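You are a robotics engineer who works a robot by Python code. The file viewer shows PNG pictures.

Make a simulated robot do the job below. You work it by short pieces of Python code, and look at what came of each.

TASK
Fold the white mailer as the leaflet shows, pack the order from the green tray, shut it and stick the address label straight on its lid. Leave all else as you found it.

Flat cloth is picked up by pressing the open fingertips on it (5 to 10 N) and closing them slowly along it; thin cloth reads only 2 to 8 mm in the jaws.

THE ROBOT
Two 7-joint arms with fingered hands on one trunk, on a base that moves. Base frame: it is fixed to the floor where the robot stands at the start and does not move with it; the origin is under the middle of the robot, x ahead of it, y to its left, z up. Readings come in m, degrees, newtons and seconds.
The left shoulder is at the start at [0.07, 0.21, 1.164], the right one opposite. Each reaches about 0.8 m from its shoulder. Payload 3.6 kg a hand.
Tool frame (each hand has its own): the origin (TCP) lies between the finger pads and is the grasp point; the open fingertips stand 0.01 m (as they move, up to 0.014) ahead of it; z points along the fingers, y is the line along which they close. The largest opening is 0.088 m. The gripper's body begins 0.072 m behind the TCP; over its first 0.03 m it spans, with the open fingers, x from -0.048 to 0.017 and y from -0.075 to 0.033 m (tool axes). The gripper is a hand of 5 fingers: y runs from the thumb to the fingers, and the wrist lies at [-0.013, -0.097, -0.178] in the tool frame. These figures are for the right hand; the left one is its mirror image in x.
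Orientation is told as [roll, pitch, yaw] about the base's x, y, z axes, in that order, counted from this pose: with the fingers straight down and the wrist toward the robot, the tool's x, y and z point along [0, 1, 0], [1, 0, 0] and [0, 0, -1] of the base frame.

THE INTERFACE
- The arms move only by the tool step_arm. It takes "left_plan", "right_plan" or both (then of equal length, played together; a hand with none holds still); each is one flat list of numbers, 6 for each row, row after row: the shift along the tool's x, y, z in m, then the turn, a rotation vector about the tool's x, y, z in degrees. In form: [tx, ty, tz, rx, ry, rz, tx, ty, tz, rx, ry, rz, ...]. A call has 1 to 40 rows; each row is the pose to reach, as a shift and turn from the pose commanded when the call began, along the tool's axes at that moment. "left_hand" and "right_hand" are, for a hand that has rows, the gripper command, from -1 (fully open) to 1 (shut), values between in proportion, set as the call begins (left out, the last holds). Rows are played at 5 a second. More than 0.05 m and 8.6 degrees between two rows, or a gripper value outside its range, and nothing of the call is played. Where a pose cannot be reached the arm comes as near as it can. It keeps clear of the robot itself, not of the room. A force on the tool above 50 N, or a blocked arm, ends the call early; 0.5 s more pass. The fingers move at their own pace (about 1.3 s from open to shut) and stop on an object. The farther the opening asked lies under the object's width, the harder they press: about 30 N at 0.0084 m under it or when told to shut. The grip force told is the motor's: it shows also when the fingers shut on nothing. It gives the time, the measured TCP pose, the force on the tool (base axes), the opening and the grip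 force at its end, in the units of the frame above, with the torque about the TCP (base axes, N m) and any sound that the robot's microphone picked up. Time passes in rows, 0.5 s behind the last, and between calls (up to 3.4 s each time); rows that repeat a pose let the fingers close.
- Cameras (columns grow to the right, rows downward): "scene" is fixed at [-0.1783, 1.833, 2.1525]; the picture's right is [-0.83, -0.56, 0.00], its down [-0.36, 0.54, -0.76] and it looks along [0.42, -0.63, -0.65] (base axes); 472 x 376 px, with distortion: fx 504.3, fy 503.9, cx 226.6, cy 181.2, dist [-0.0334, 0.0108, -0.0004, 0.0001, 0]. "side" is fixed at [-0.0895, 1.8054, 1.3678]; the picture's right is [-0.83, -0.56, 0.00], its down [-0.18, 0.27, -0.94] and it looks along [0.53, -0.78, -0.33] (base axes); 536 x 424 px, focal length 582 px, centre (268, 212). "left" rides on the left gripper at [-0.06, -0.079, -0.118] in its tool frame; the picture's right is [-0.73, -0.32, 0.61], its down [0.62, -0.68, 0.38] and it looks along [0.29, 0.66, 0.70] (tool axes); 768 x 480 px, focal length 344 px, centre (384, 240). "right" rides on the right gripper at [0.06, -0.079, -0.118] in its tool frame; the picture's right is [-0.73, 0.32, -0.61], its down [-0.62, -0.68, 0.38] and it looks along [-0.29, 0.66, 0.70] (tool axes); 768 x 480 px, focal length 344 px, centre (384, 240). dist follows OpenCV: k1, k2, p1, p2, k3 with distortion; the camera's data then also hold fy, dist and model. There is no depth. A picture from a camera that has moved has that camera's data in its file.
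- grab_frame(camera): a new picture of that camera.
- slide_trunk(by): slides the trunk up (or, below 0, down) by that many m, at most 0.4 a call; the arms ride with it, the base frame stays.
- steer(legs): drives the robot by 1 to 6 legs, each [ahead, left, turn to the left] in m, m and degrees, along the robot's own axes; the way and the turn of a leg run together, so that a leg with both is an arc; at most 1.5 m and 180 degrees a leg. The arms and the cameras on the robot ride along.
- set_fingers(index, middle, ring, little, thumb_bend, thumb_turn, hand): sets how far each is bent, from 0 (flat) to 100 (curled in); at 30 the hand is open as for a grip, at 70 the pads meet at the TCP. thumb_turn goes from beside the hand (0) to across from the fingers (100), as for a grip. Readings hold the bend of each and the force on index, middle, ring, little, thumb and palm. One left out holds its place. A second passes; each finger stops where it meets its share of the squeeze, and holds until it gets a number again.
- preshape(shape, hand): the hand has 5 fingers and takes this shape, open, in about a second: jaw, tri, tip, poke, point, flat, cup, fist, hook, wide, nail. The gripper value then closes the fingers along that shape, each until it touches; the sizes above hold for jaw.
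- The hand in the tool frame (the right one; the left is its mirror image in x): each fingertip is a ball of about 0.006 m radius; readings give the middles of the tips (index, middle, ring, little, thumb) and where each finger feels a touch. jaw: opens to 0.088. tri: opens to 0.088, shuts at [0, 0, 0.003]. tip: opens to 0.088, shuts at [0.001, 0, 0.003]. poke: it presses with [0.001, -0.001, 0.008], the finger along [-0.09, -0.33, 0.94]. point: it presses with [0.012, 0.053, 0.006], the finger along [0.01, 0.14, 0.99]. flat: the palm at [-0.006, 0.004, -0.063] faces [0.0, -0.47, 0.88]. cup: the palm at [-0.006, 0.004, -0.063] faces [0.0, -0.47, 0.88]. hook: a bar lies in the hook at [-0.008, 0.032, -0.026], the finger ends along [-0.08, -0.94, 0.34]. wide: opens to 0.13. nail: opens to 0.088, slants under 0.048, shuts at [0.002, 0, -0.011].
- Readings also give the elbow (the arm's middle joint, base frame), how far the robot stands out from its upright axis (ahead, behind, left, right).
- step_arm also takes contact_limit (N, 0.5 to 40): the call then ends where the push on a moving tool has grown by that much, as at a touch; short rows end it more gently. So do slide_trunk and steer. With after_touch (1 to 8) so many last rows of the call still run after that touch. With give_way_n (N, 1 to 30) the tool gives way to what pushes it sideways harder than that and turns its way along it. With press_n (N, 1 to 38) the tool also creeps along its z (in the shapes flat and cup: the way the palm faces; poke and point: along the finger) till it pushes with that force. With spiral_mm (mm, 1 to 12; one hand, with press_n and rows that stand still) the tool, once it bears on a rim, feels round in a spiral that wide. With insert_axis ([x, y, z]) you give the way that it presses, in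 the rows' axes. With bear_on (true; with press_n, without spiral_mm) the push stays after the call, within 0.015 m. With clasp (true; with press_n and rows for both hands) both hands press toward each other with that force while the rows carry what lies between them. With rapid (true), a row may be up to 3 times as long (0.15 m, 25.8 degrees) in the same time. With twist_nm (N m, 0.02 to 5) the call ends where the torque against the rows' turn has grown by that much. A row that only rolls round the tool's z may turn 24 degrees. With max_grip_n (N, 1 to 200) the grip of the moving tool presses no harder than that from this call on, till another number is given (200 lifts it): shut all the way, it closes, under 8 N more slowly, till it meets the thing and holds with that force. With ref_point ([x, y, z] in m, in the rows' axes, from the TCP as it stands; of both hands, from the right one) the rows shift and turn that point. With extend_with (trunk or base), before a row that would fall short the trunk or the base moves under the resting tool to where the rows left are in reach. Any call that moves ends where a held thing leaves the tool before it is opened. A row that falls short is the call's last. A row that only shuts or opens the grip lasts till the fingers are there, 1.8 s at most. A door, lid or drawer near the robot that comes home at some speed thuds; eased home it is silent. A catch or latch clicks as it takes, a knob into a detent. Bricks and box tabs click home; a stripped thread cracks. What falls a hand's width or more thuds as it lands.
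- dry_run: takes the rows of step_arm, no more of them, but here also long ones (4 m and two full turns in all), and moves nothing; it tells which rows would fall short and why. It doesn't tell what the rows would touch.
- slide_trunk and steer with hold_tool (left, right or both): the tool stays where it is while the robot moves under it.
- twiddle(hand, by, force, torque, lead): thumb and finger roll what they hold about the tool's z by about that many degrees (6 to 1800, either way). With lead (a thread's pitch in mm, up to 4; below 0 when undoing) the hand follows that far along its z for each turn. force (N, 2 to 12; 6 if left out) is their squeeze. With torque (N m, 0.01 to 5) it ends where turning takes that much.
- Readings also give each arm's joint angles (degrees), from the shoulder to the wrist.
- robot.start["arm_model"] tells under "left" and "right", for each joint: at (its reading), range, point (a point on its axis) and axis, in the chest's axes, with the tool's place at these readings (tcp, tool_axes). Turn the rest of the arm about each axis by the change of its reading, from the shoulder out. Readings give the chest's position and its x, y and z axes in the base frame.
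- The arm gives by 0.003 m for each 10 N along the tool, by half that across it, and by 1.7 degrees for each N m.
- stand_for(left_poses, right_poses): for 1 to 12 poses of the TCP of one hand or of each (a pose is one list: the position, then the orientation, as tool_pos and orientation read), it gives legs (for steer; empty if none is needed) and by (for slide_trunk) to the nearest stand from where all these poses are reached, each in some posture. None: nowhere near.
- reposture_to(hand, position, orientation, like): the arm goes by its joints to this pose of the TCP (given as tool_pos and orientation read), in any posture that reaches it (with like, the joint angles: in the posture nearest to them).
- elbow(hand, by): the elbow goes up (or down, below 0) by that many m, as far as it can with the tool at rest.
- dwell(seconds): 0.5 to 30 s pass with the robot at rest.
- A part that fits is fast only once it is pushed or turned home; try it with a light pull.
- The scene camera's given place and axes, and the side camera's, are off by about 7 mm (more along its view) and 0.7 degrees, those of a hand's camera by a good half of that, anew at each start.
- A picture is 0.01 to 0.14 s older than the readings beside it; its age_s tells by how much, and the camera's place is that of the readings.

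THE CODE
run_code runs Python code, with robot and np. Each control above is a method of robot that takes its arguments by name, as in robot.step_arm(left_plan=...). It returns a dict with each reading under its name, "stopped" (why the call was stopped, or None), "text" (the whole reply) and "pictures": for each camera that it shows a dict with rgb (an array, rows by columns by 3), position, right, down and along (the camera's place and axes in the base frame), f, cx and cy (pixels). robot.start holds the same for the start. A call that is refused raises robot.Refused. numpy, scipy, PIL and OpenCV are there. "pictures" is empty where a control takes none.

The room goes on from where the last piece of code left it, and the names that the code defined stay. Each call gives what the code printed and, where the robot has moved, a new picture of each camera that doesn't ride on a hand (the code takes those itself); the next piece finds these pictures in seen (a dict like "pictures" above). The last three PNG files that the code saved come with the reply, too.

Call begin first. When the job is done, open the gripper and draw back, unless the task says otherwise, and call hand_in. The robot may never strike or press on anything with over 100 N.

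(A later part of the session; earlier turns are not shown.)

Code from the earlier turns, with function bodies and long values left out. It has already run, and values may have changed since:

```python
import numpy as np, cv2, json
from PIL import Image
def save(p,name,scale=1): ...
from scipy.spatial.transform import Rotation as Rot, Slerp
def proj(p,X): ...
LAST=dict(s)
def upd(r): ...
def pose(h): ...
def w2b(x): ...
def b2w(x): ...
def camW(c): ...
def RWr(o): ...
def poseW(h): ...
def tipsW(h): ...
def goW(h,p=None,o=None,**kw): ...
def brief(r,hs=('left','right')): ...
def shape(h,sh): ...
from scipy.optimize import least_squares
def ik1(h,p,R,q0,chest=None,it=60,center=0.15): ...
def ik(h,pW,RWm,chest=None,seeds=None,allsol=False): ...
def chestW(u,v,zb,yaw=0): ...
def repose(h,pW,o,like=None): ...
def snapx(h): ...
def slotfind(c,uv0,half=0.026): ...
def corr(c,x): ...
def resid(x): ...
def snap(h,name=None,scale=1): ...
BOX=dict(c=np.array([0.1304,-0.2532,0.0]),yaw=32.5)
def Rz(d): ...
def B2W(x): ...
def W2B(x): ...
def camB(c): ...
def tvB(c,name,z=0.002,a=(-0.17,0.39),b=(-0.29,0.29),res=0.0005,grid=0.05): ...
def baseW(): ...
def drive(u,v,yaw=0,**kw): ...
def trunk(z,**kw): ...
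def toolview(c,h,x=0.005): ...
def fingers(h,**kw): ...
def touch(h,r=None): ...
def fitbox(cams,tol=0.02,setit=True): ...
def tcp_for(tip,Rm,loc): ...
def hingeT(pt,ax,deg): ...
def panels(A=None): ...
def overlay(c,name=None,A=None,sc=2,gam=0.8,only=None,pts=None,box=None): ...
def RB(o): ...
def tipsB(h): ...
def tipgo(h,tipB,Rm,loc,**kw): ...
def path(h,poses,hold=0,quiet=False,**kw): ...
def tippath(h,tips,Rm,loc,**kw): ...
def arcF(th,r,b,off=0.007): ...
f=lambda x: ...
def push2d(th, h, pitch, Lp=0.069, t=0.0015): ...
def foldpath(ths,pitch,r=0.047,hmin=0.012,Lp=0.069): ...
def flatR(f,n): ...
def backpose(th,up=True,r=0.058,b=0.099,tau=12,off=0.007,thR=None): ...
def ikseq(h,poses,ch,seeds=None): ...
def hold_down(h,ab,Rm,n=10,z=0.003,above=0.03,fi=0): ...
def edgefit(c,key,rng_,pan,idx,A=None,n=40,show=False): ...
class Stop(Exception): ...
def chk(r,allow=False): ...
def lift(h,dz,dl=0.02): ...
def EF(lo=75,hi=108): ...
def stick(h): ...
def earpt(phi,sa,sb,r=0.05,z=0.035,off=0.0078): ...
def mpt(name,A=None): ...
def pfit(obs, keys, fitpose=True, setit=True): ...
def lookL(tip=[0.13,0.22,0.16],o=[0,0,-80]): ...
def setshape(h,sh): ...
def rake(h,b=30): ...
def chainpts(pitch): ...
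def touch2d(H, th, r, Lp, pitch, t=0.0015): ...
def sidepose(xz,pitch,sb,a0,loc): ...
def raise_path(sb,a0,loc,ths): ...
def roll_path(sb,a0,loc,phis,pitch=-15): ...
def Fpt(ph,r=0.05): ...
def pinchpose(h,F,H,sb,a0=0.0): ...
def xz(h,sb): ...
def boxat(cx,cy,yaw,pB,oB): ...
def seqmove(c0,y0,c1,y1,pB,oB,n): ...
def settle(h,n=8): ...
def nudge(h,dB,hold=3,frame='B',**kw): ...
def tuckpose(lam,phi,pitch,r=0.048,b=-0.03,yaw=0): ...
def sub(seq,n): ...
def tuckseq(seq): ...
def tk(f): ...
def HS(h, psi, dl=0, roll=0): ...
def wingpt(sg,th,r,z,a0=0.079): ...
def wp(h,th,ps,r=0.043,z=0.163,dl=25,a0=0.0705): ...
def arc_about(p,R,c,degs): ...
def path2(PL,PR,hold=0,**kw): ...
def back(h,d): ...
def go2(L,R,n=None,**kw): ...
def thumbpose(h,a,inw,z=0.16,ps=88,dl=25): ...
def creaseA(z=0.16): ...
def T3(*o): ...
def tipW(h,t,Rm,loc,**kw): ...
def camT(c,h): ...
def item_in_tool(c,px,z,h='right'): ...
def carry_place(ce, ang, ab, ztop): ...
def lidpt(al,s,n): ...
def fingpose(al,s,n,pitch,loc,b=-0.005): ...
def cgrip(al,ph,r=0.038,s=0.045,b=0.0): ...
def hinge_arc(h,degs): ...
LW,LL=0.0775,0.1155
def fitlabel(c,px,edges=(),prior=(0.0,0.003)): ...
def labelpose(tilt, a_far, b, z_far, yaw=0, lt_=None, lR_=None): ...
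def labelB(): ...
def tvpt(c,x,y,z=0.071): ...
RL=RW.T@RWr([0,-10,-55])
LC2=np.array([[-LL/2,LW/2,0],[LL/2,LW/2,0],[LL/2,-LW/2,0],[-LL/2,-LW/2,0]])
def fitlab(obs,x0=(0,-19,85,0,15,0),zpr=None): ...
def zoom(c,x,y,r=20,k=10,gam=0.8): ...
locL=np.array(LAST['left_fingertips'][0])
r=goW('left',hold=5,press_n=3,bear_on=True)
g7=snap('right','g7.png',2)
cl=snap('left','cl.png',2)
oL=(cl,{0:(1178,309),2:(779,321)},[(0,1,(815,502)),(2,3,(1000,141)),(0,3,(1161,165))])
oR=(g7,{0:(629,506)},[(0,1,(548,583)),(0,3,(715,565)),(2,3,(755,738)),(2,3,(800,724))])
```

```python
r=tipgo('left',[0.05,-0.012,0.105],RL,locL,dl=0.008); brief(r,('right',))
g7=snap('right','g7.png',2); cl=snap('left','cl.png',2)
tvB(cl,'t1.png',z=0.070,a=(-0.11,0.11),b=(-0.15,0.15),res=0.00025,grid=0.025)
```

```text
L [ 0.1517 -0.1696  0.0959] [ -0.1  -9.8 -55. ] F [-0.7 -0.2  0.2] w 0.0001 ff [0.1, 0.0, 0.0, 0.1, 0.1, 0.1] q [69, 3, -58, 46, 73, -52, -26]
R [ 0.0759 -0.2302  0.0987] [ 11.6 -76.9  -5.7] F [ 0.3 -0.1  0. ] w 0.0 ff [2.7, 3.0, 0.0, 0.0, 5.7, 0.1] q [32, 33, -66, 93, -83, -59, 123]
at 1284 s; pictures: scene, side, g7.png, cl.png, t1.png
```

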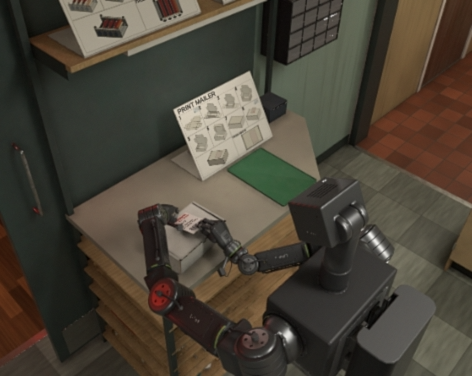

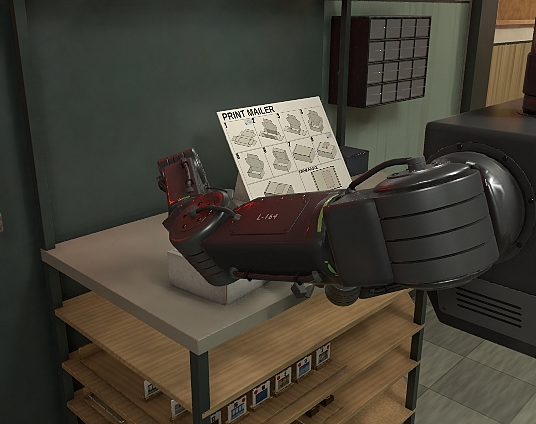

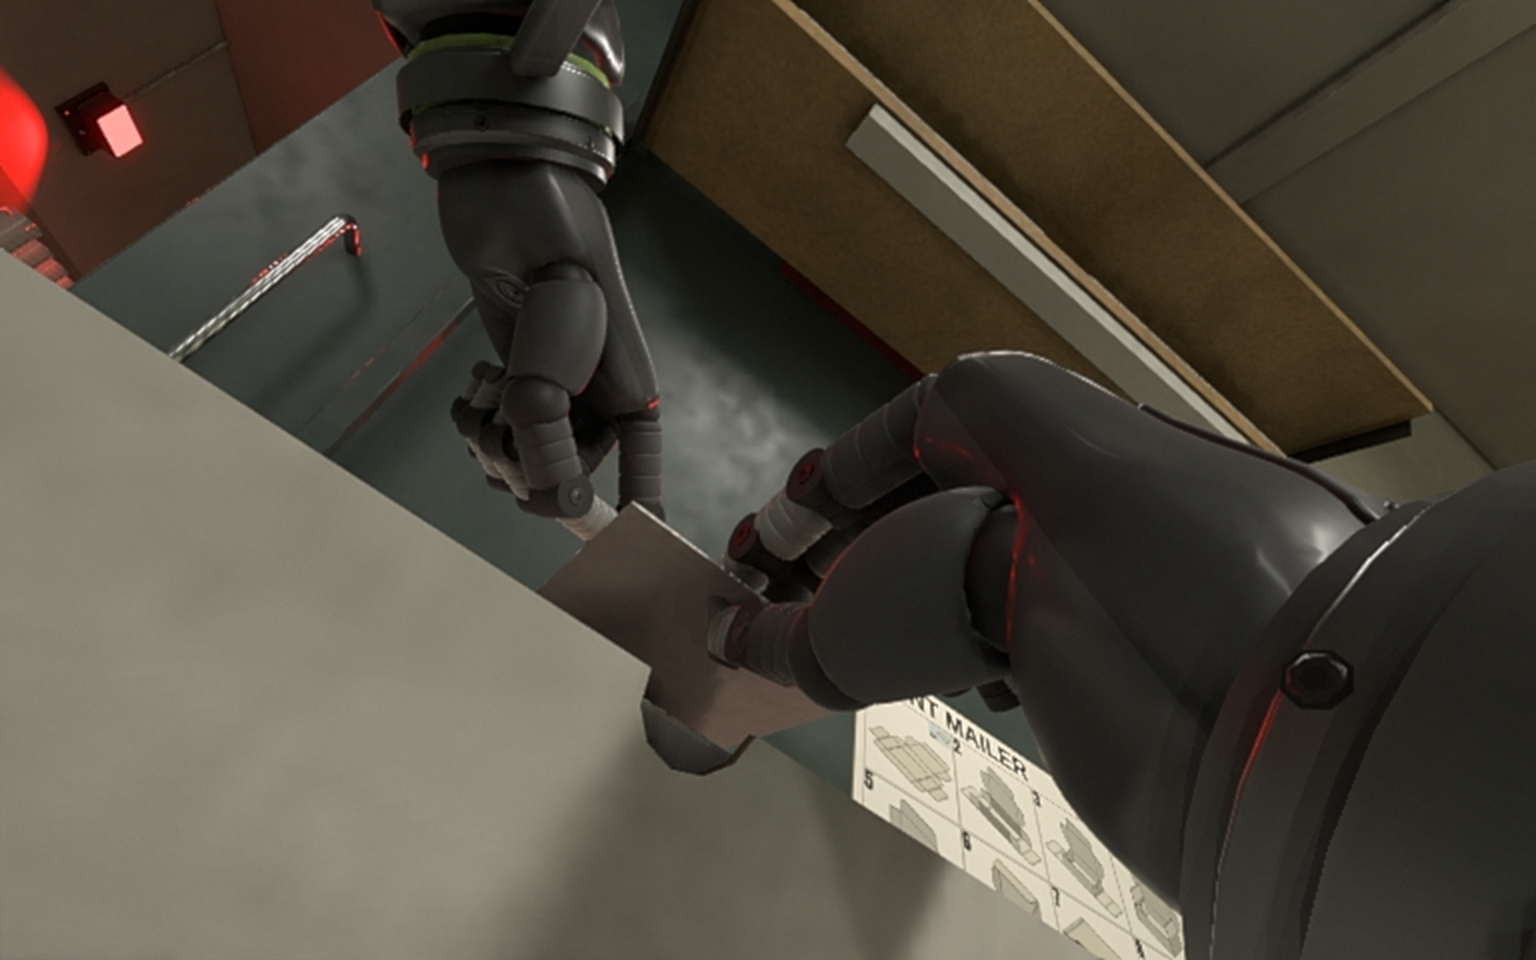

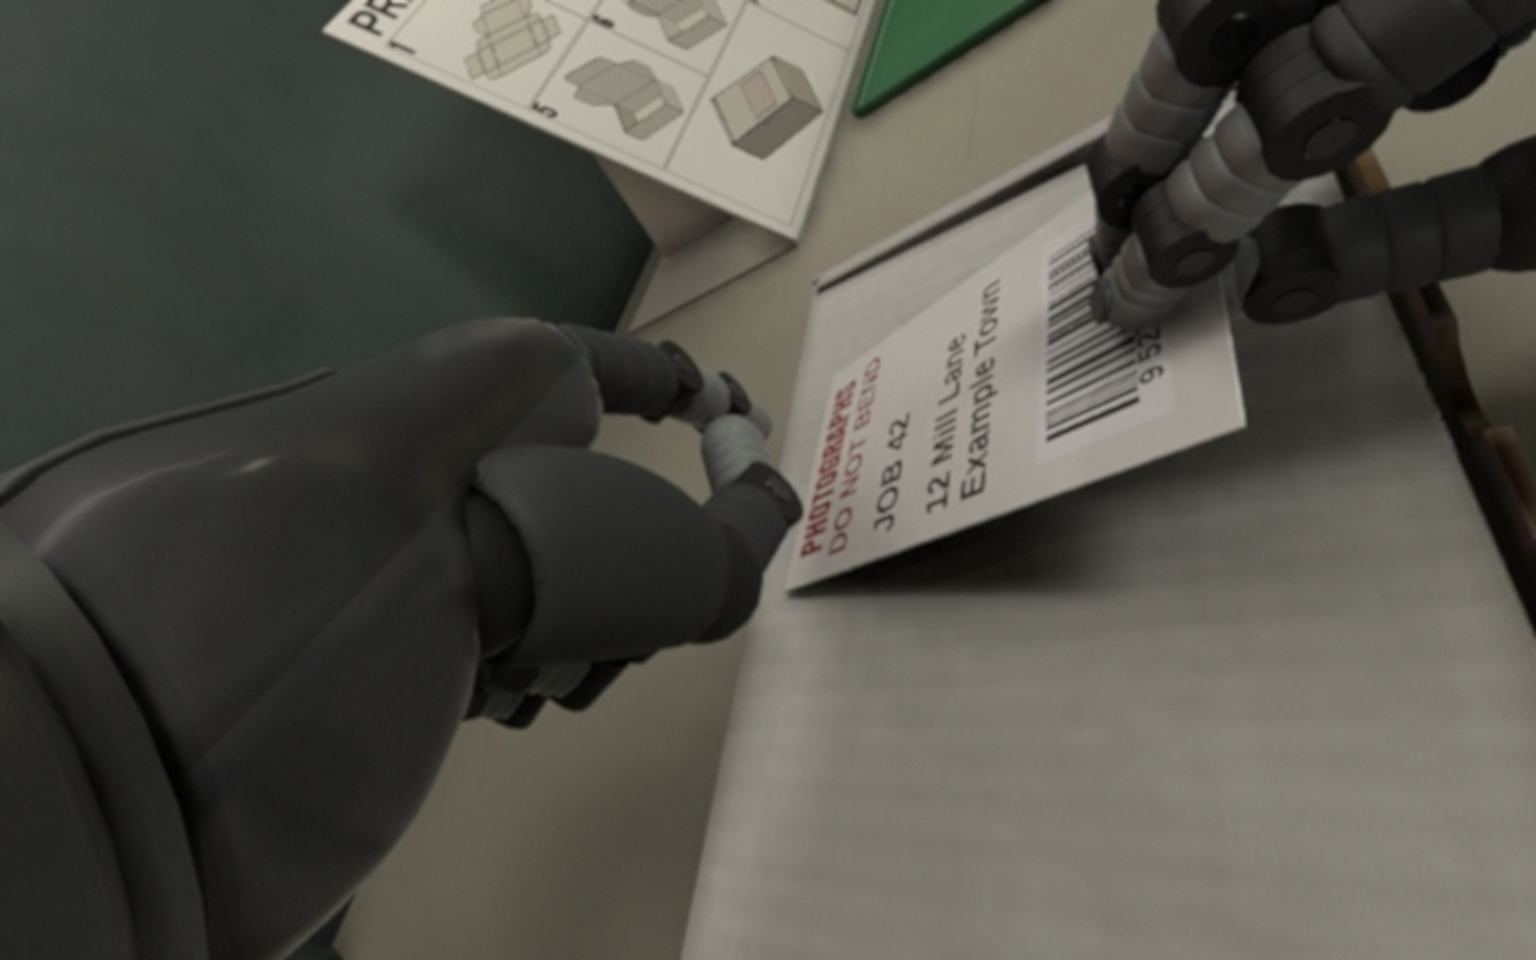

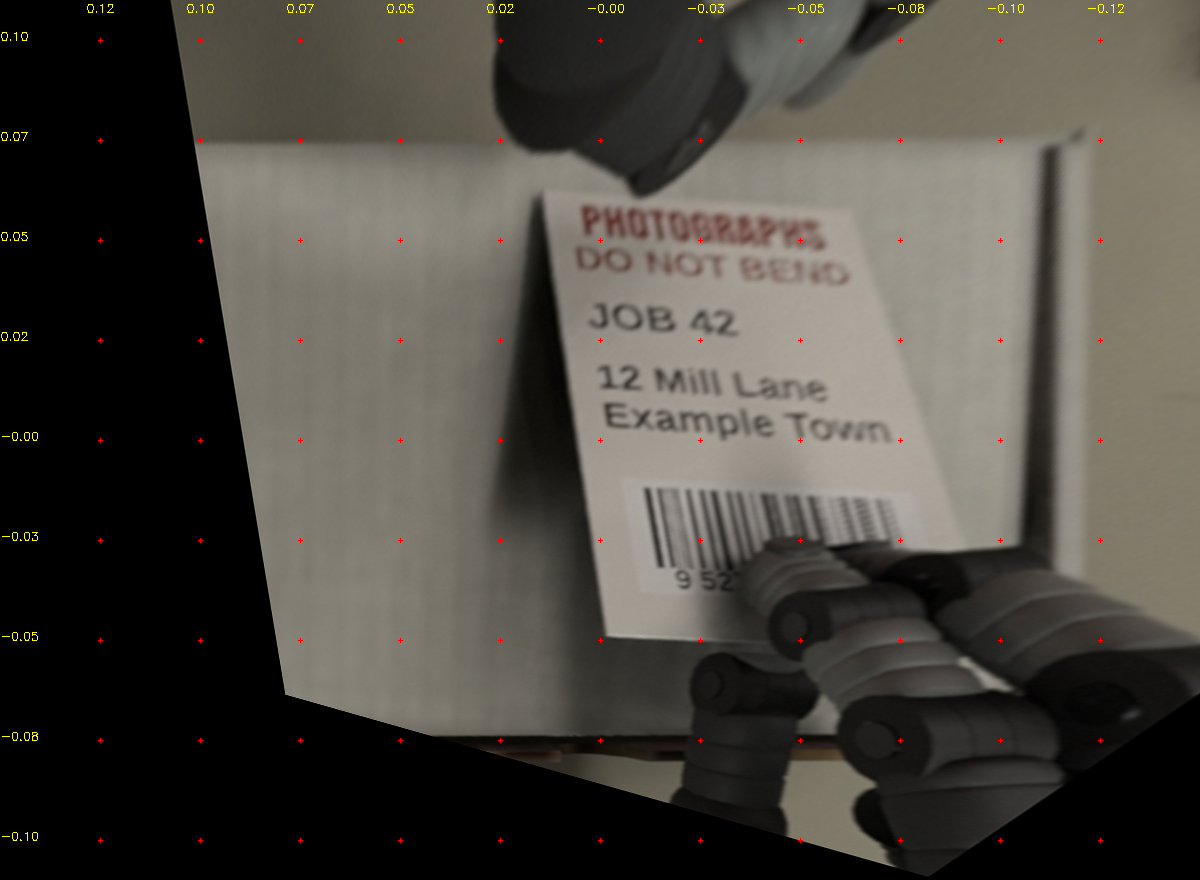

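```python
p,Rm=poseW('right')
Rb=Rz(BOX['yaw']); dR=Rb@Rot.from_euler('xz',[-2.0,2.5],degrees=True).as_matrix()@Rb.T
r=path('right',[(p+np.array([0,0,0.002]),Rm),(p+np.array([0,0,0.003]),dR@Rm),(p+np.array([0,0,0.003]),dR@Rm),(p+np.array([0,0,0.000]),dR@Rm)],hold=1)
g7=snap('right',None,2); cl=snap('left','cl.png',2)
tvB(cl,'t1.png',z=0.070,a=(-0.11,0.11),b=(-0.15,0.15),res=0.00025,grid=0.025); save(g7,'g7.png',2)
```

```text
R [ 0.077  -0.2296  0.0989] [  3.4 -77.2   4.9] F [ 0.9  0.1 -0.2] w 0.0 ff [2.7, 3.0, 0.0, 0.0, 5.7, 0.0] q [33, 35, -67, 93, -85, -57, 124]
at 1285 s; pictures: scene, side, cl.png, t1.png, g7.png
```

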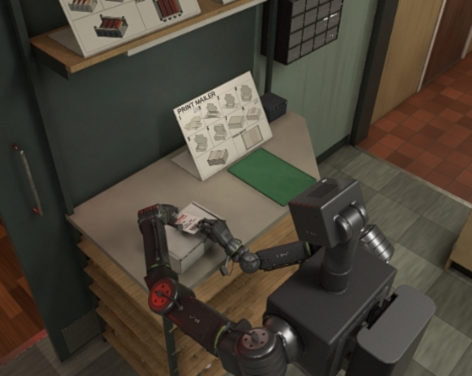

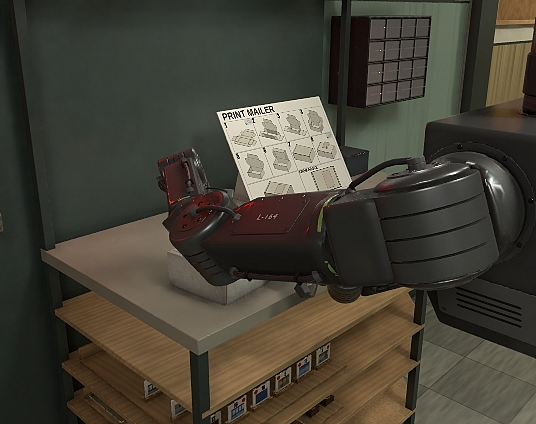

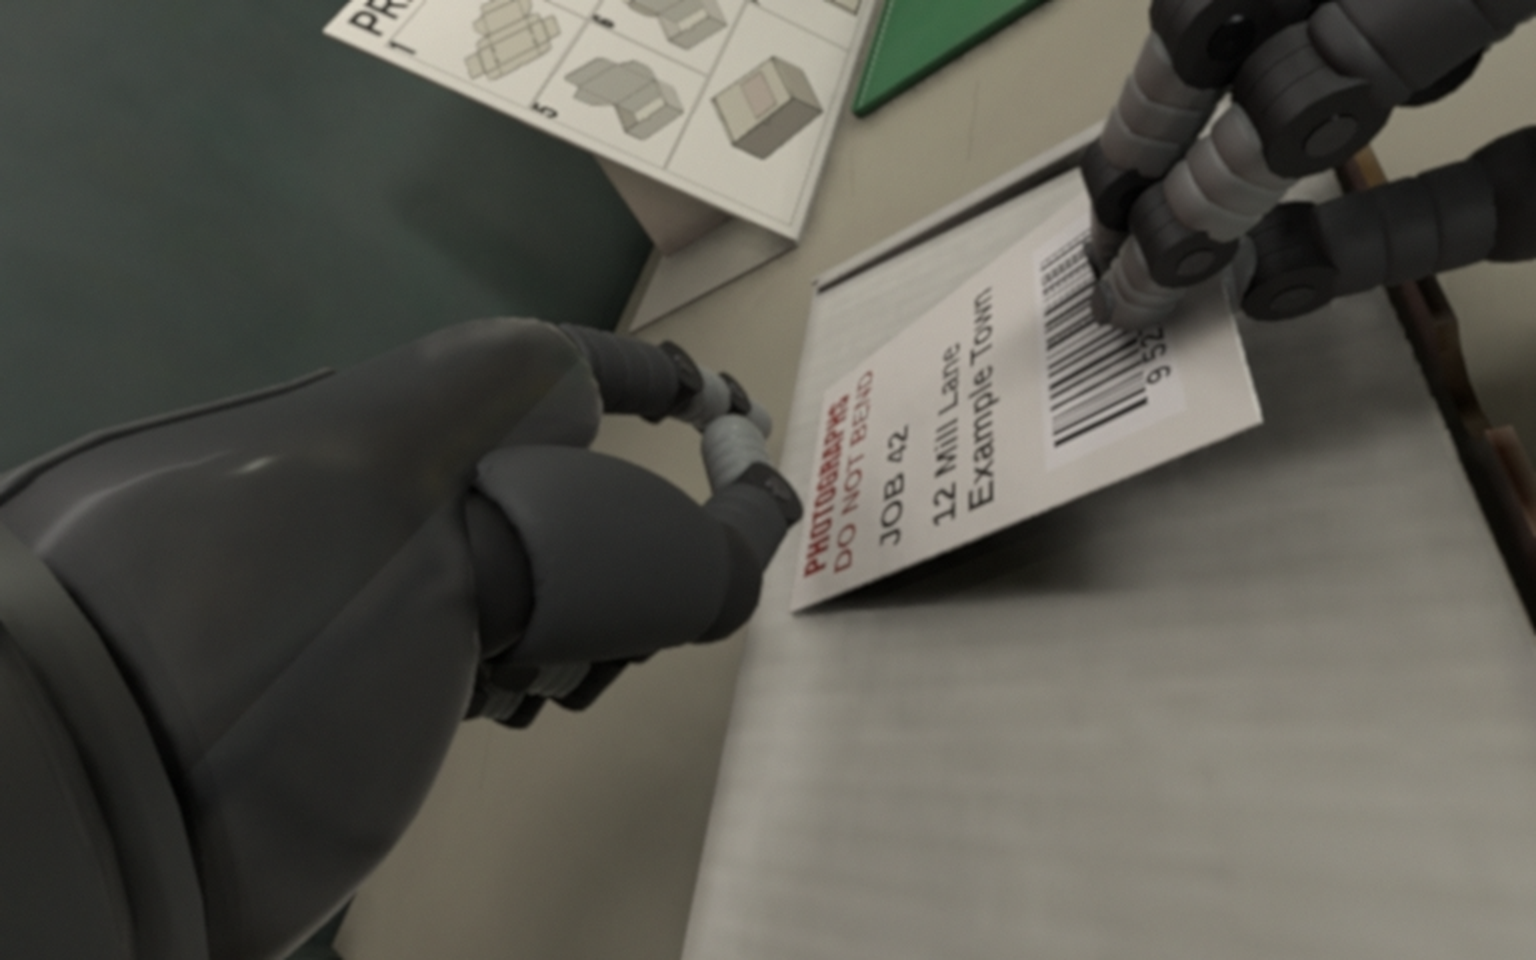

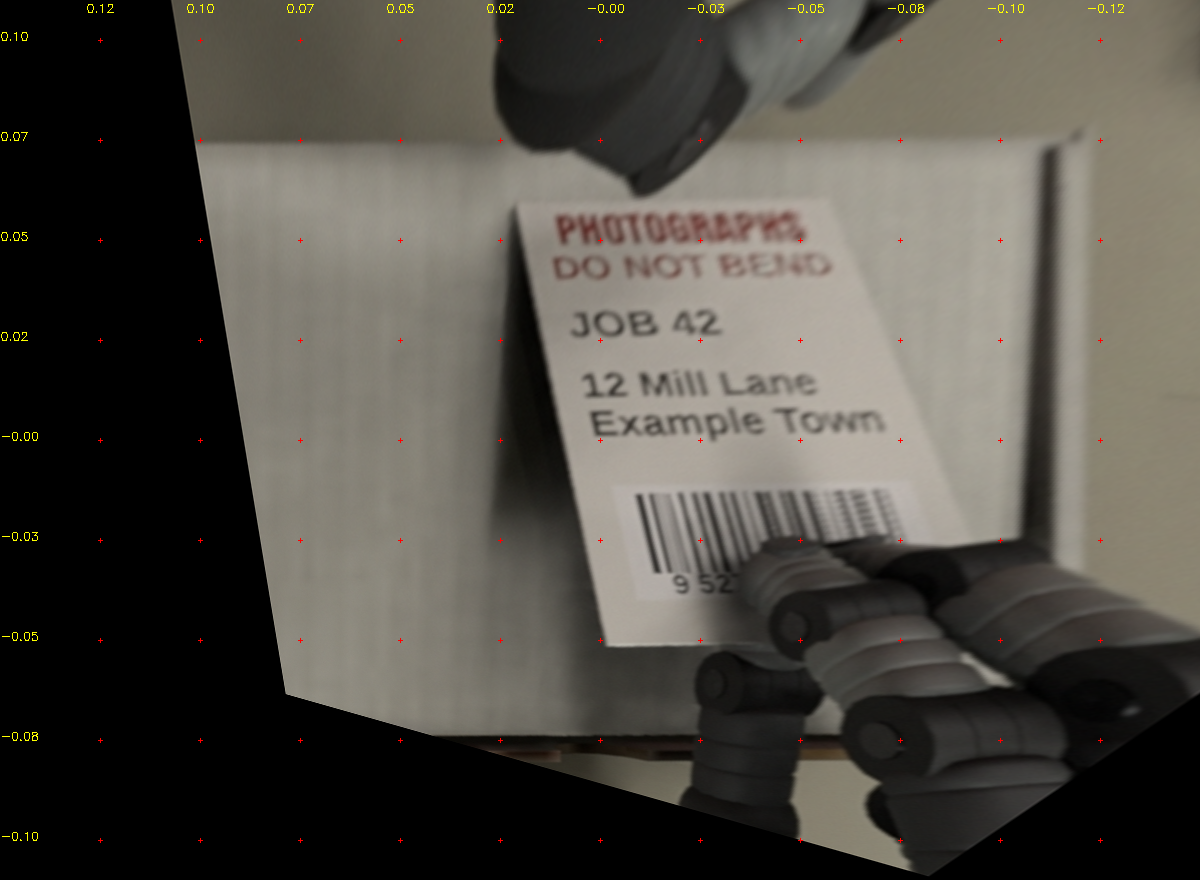

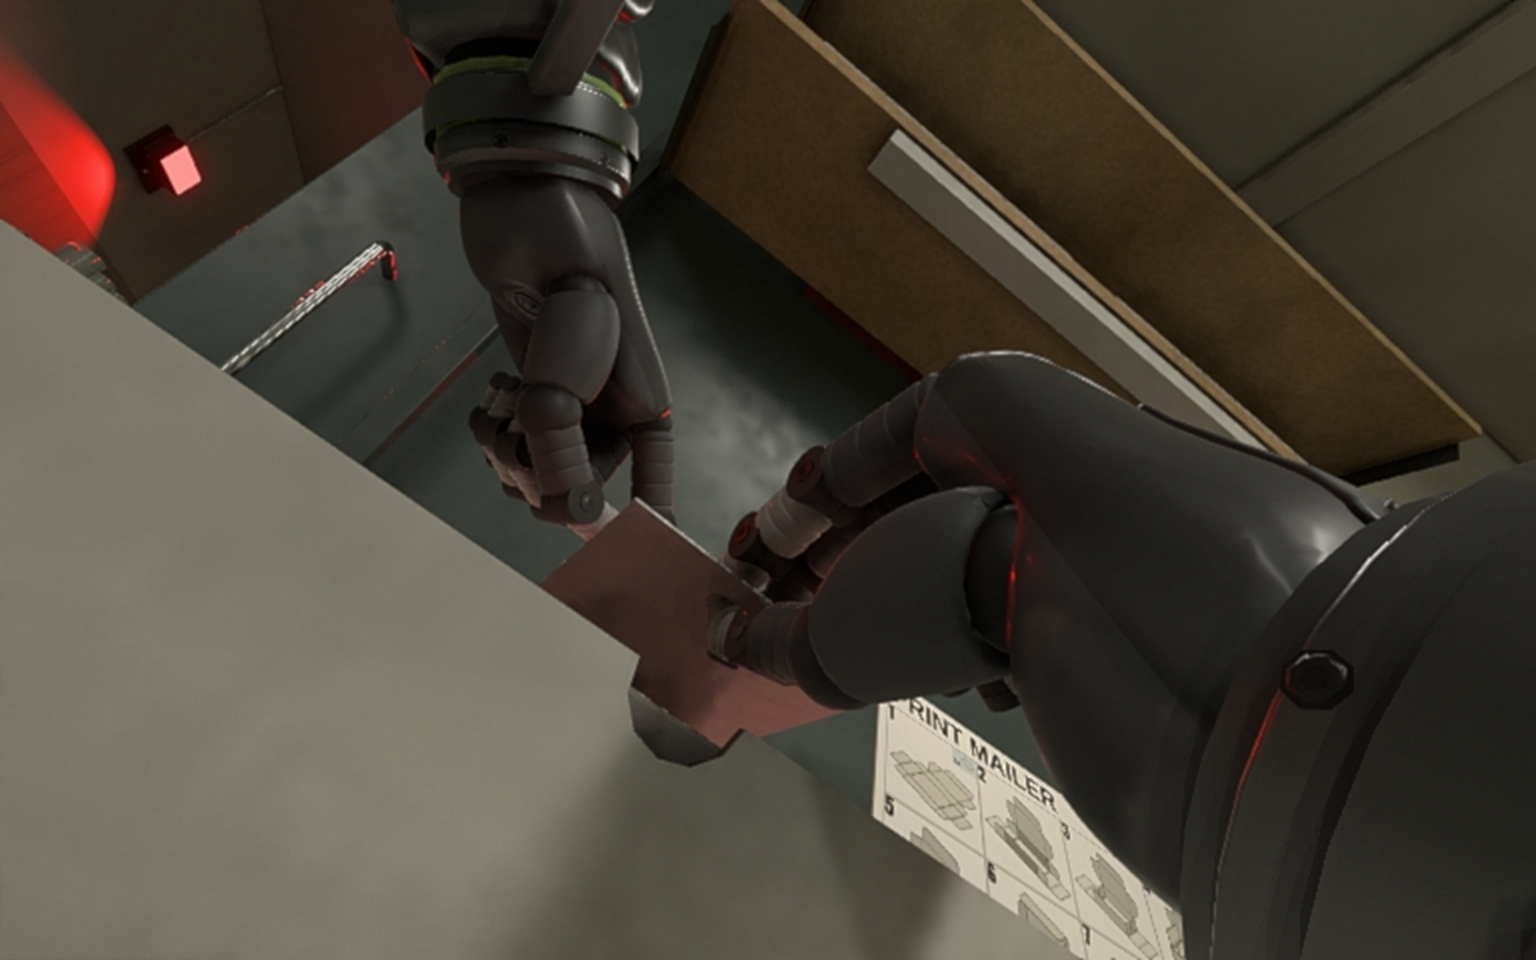

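```python
def vaxis(h): return [float(x) for x in pose(h)[1].T@np.array([0,0,-1.])]
tipgo('left',[0.050,-0.018,0.086],RL,locL,dl=0.008,quiet=True)
r=tipgo('left',[0.050,-0.018,0.073],RL,locL,dl=0.0015,contact_limit=1.2)
print(tipsB('left')[0])
r=goW('left',hold=4,press_n=2.5,bear_on=True,insert_axis=vaxis('left')); print(tipsB('left')[0]); brief(r,('right',))
cl=snap('left','cl.png',2)
tvB(cl,'t1.png',z=0.070,a=(-0.11,0.11),b=(-0.15,0.15),res=0.00025,grid=0.025)
```

```text
L [ 0.1478 -0.1727  0.0687] [ -0.  -10.4 -54.9] F [0.  0.4 1.8] w 0.0001 ff [1.5, 0.0, 0.0, 0.1, 0.1, 0.0] q [66, 3, -58, 45, 72, -49, -28]
  >> stopped in row 7 (left hand): the force on the tool changed by as much as was asked; the commanded pose now lies on the row's line, as far along as the tool got
[ 0.0496 -0.0179  0.0787]
L [ 0.1471 -0.1723  0.0694] [ -0.  -10.4 -54.9] F [ 0.5 -0.8  1.9] w 0.0806 ff [2.6, 0.0, 0.0, 0.0, 0.1, 0.0] q [66, 3, -58, 45, 72, -49, -28]
[ 0.0486 -0.0177  0.0788]
R [ 0.0768 -0.2296  0.0987] [  3.3 -77.4   5. ] F [ 0.3 -0.1 -0.8] w 0.0 ff [1.9, 2.9, 0.0, 0.1, 5.1, 0.1] q [33, 35, -67, 93, -85, -57, 124]
at 1289 s; pictures: scene, side, cl.png, t1.png
```

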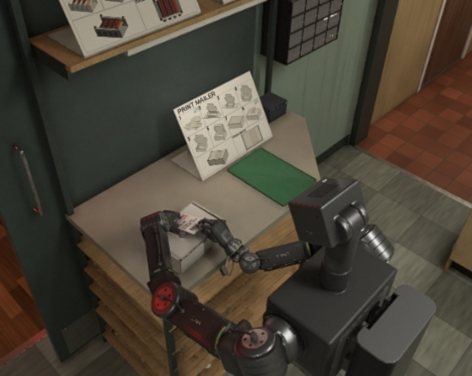

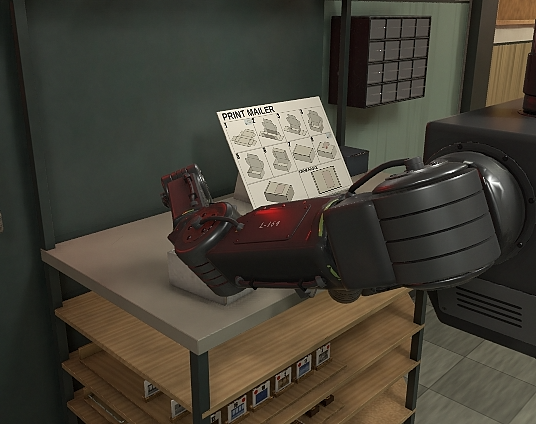

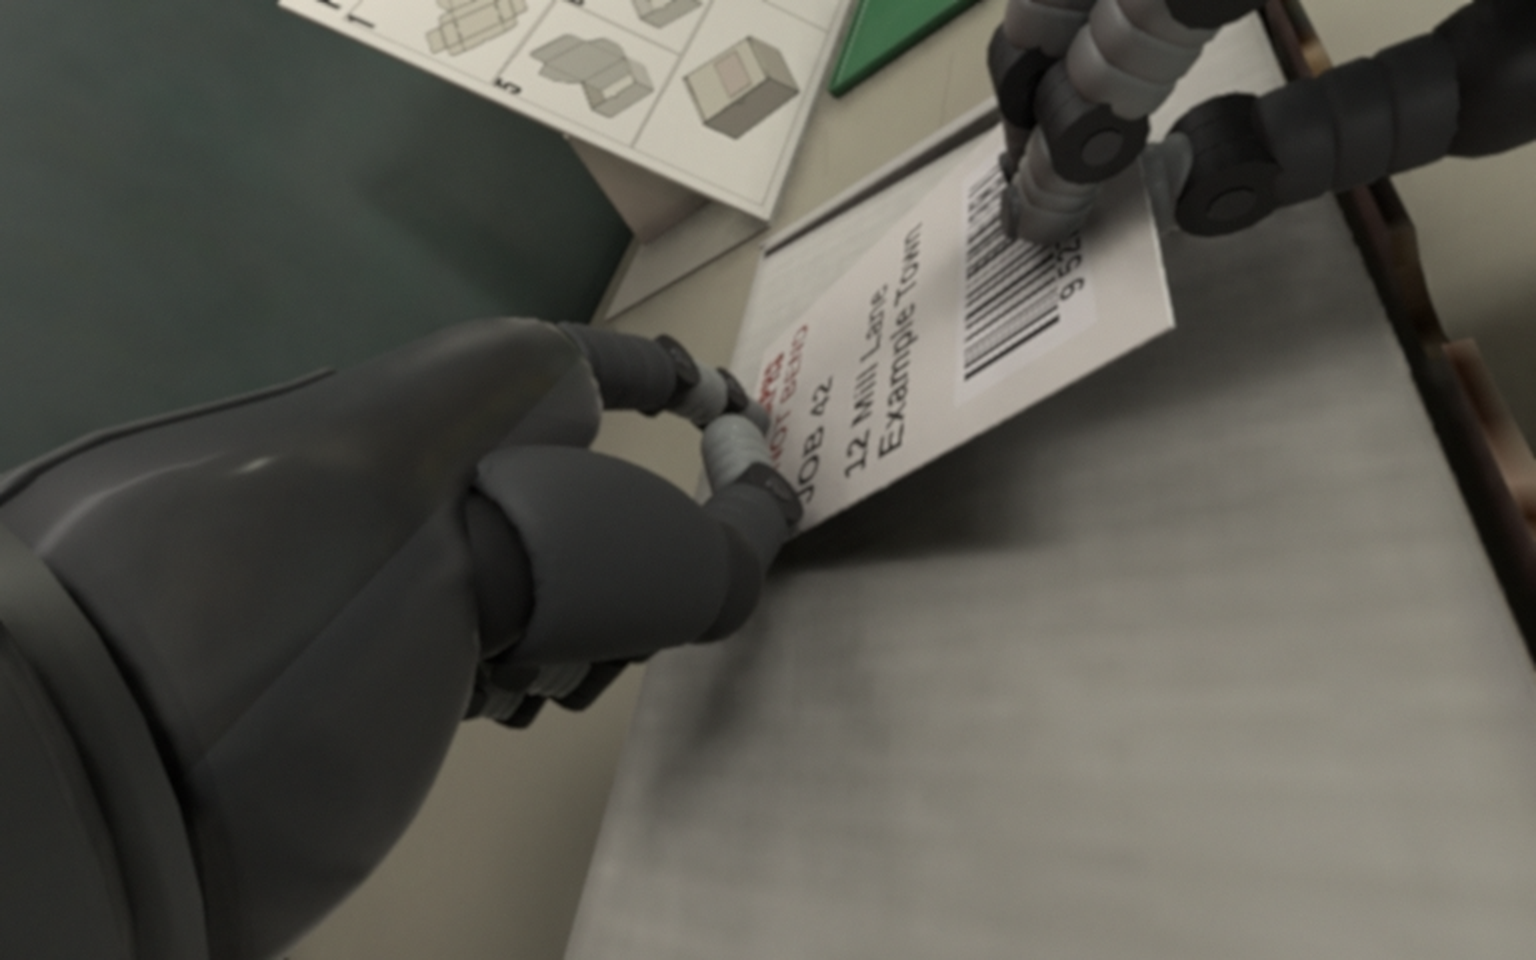

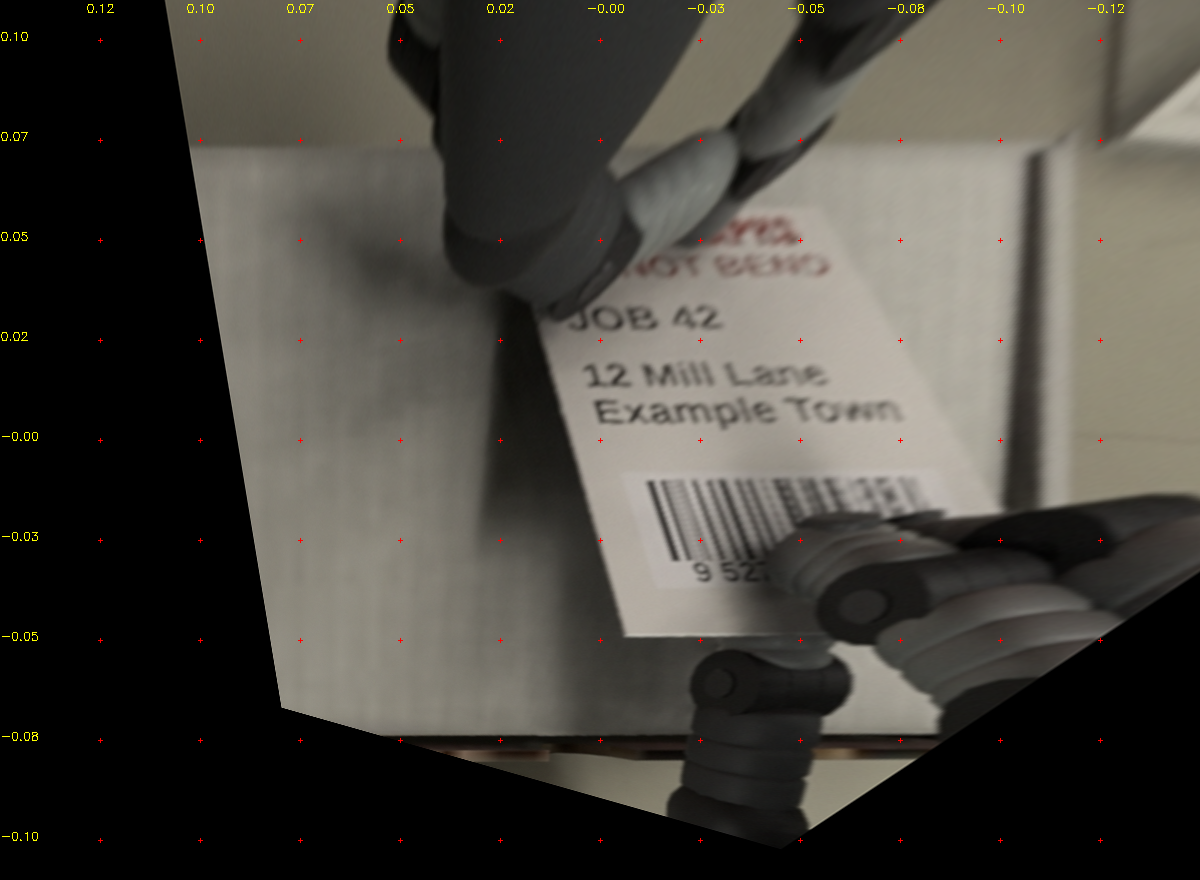

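```python
r=upd(robot.set_fingers(index=55,middle=55,hand='right')); brief(r,('left','right')); print(LAST['right_bend']); print(tipsB('right')); print(r['text'][-400:])
cl=snap('left','cl.png',2)
tvB(cl,'t1.png',z=0.070,a=(-0.11,0.11),b=(-0.15,0.15),res=0.00025,grid=0.025)
```

```text
L [ 0.1471 -0.1721  0.0698] [ -0.1 -10.5 -54.9] F [0.1 0.1 3.6] w 0.0002 ff [2.9, 0.1, 0.0, 0.0, 0.1, 0.0] q [66, 3, -58, 45, 72, -49, -28]
R [ 0.0767 -0.2296  0.0988] [  3.3 -77.4   4.9] F [-0.   0.1 -0.5] w 0.0025 ff [0.0, 0.1, 0.0, 0.0, 0.3, 0.0] q [33, 35, -67, 93, -85, -57, 124]
[65.0, 65.0, 100.0, 100.0, 70.0, 100.0]
[[-0.0374 -0.0095  0.1101]
 [-0.0366 -0.0224  0.1094]
 [-0.0965 -0.0398  0.1062]
 [-0.0995 -0.0476  0.1066]
 [-0.0413 -0.0162  0.0939]]
, -, [-0.0001, 0.0011, 0.0023]]
right_joint angles: [32.8, 34.9, -66.6, 92.6, -85.0, -56.6, 124.5]
right_elbow: [0.1124, 0.7383, 0.9726]
trunk travel left (down, up): [-0.725, 0.215]
robot x, y, heading: [-0.0447, 1.1357, -9.5]
stands out: [0.723, 0.267, 0.278, 0.44]
chest position: [-0.0445, 1.1339, 1.1904]
chest axes: [[0.9861, -0.1664, -0.0029], [0.1664, 0.9861, 0.0006], [0.0028, -0.0011, 1.0]]
at 1291 s; pictures: scene, side, cl.png, t1.png
```

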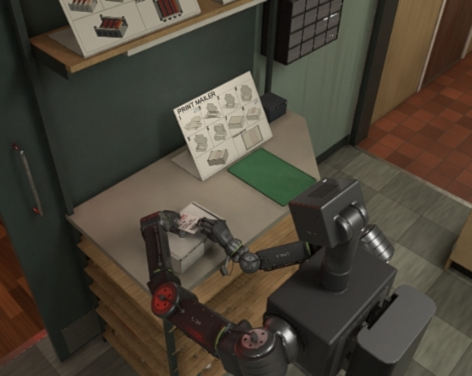

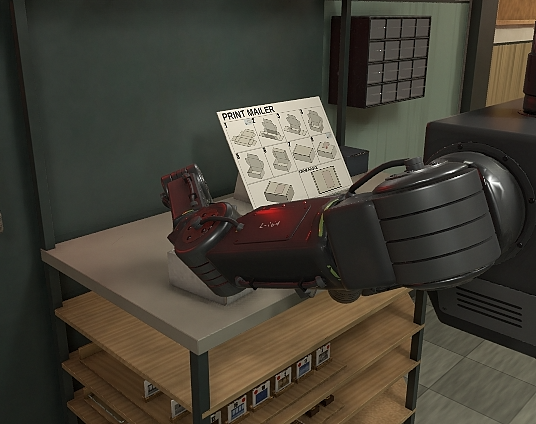

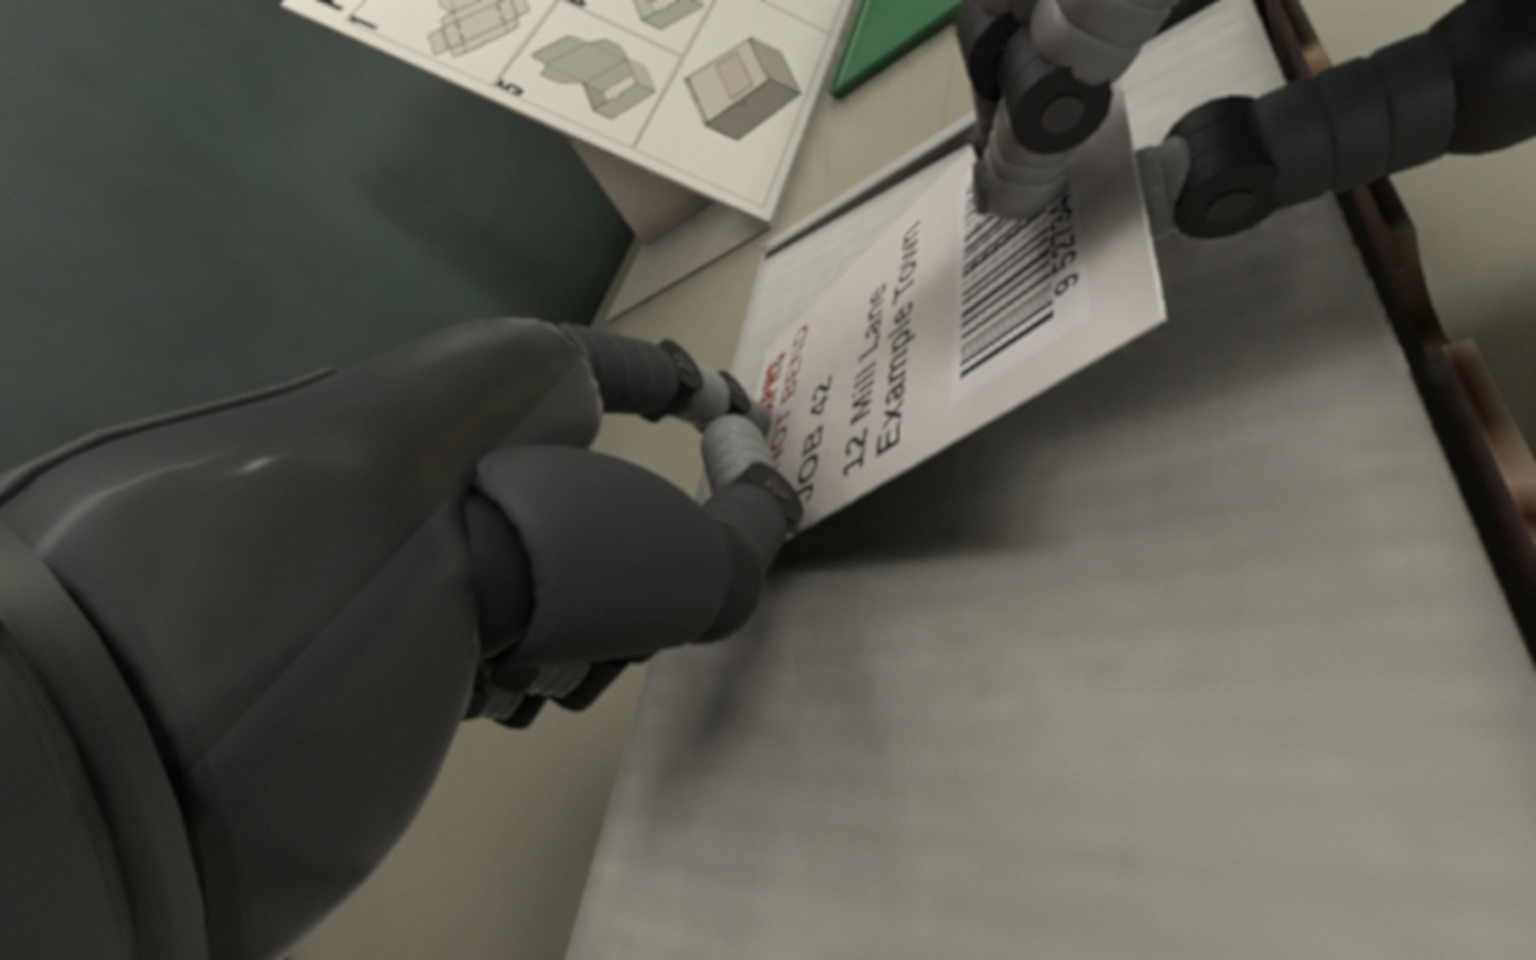

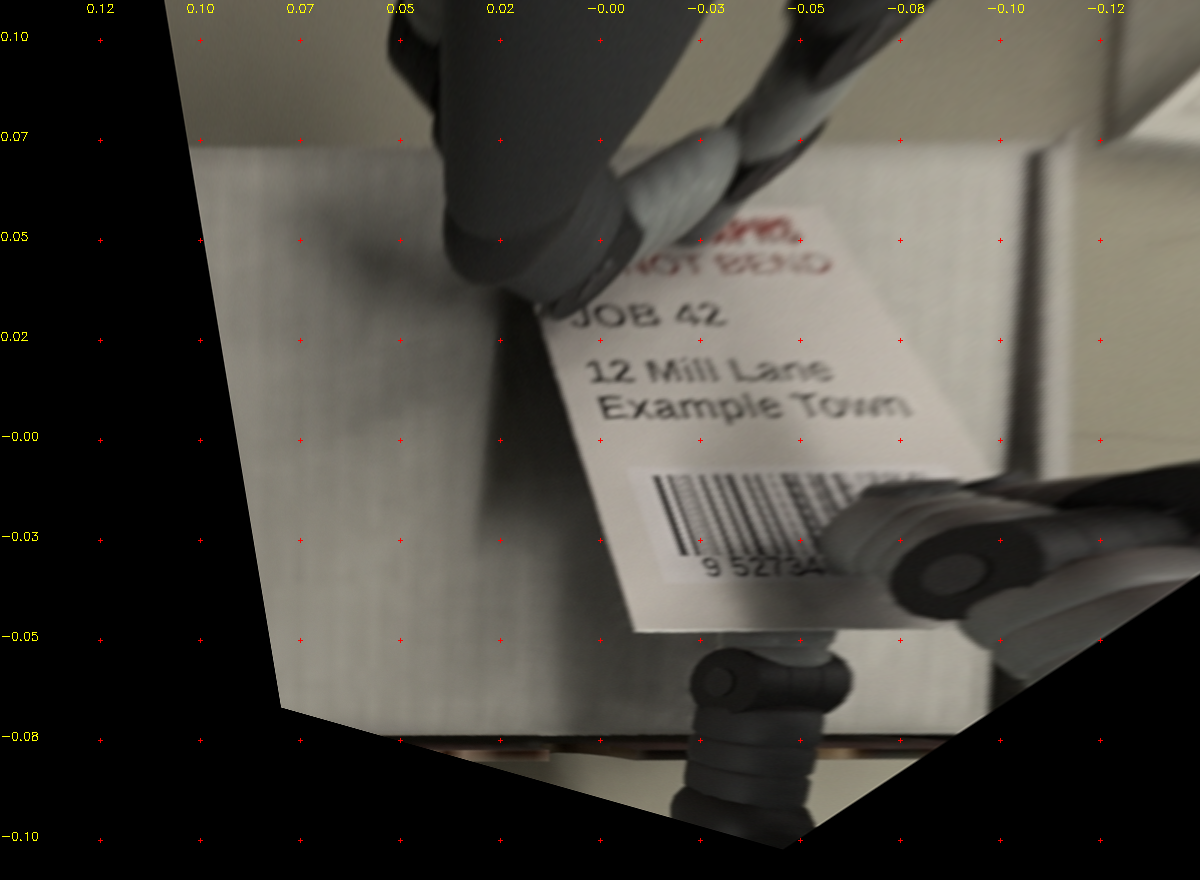

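```python
p,Rm=poseW('right'); Rb=Rz(BOX['yaw'])
pts=[(0,0),(-0.001,-0.002),(-0.003,-0.004),(-0.005,-0.006),(-0.008,-0.007),(-0.011,-0.007),(-0.014,-0.007),(-0.017,-0.007),(-0.020,-0.007),(-0.023,-0.007),(-0.026,-0.007),(-0.030,-0.006),(-0.035,-0.004),(-0.042,0.0)]
r=path('right',[(p+Rb@np.array([a,0,z]),Rm) for a,z in pts],hold=1); brief(r,('left',)); print(LAST['right_bend']); print(tipsB('right')[[0,4]], tipsB('left')[0])
print([l for l in r['text'].split('\n') if 'sound' in l.lower()])
cl=snap('left','cl.png',2)
tvB(cl,'t1.png',z=0.070,a=(-0.11,0.11),b=(-0.15,0.15),res=0.00025,grid=0.025)
```

```text
R [ 0.0367 -0.2331  0.0977] [  3.3 -77.4   4.9] F [-0.4  0.   0. ] w 0.0118 ff [0.0, 0.0, 0.1, 0.0, 0.0, 0.0] q [28, 39, -67, 101, -86, -60, 121]
L [ 0.147  -0.1729  0.0659] [ -0.  -10.4 -54.9] F [-0.3  0.   2.6] w 0.0002 ff [1.7, 0.1, 0.1, 0.1, 0.0, 0.0] q [66, 2, -58, 45, 72, -49, -28]
[55.0, 55.0, 100.0, 100.0, 74.0, 100.0]
[[-0.0749 -0.0111  0.1187]
 [-0.0814 -0.0158  0.0928]] [ 0.0484 -0.0184  0.0753]
[]
at 1294 s; pictures: scene, side, cl.png, t1.png
```

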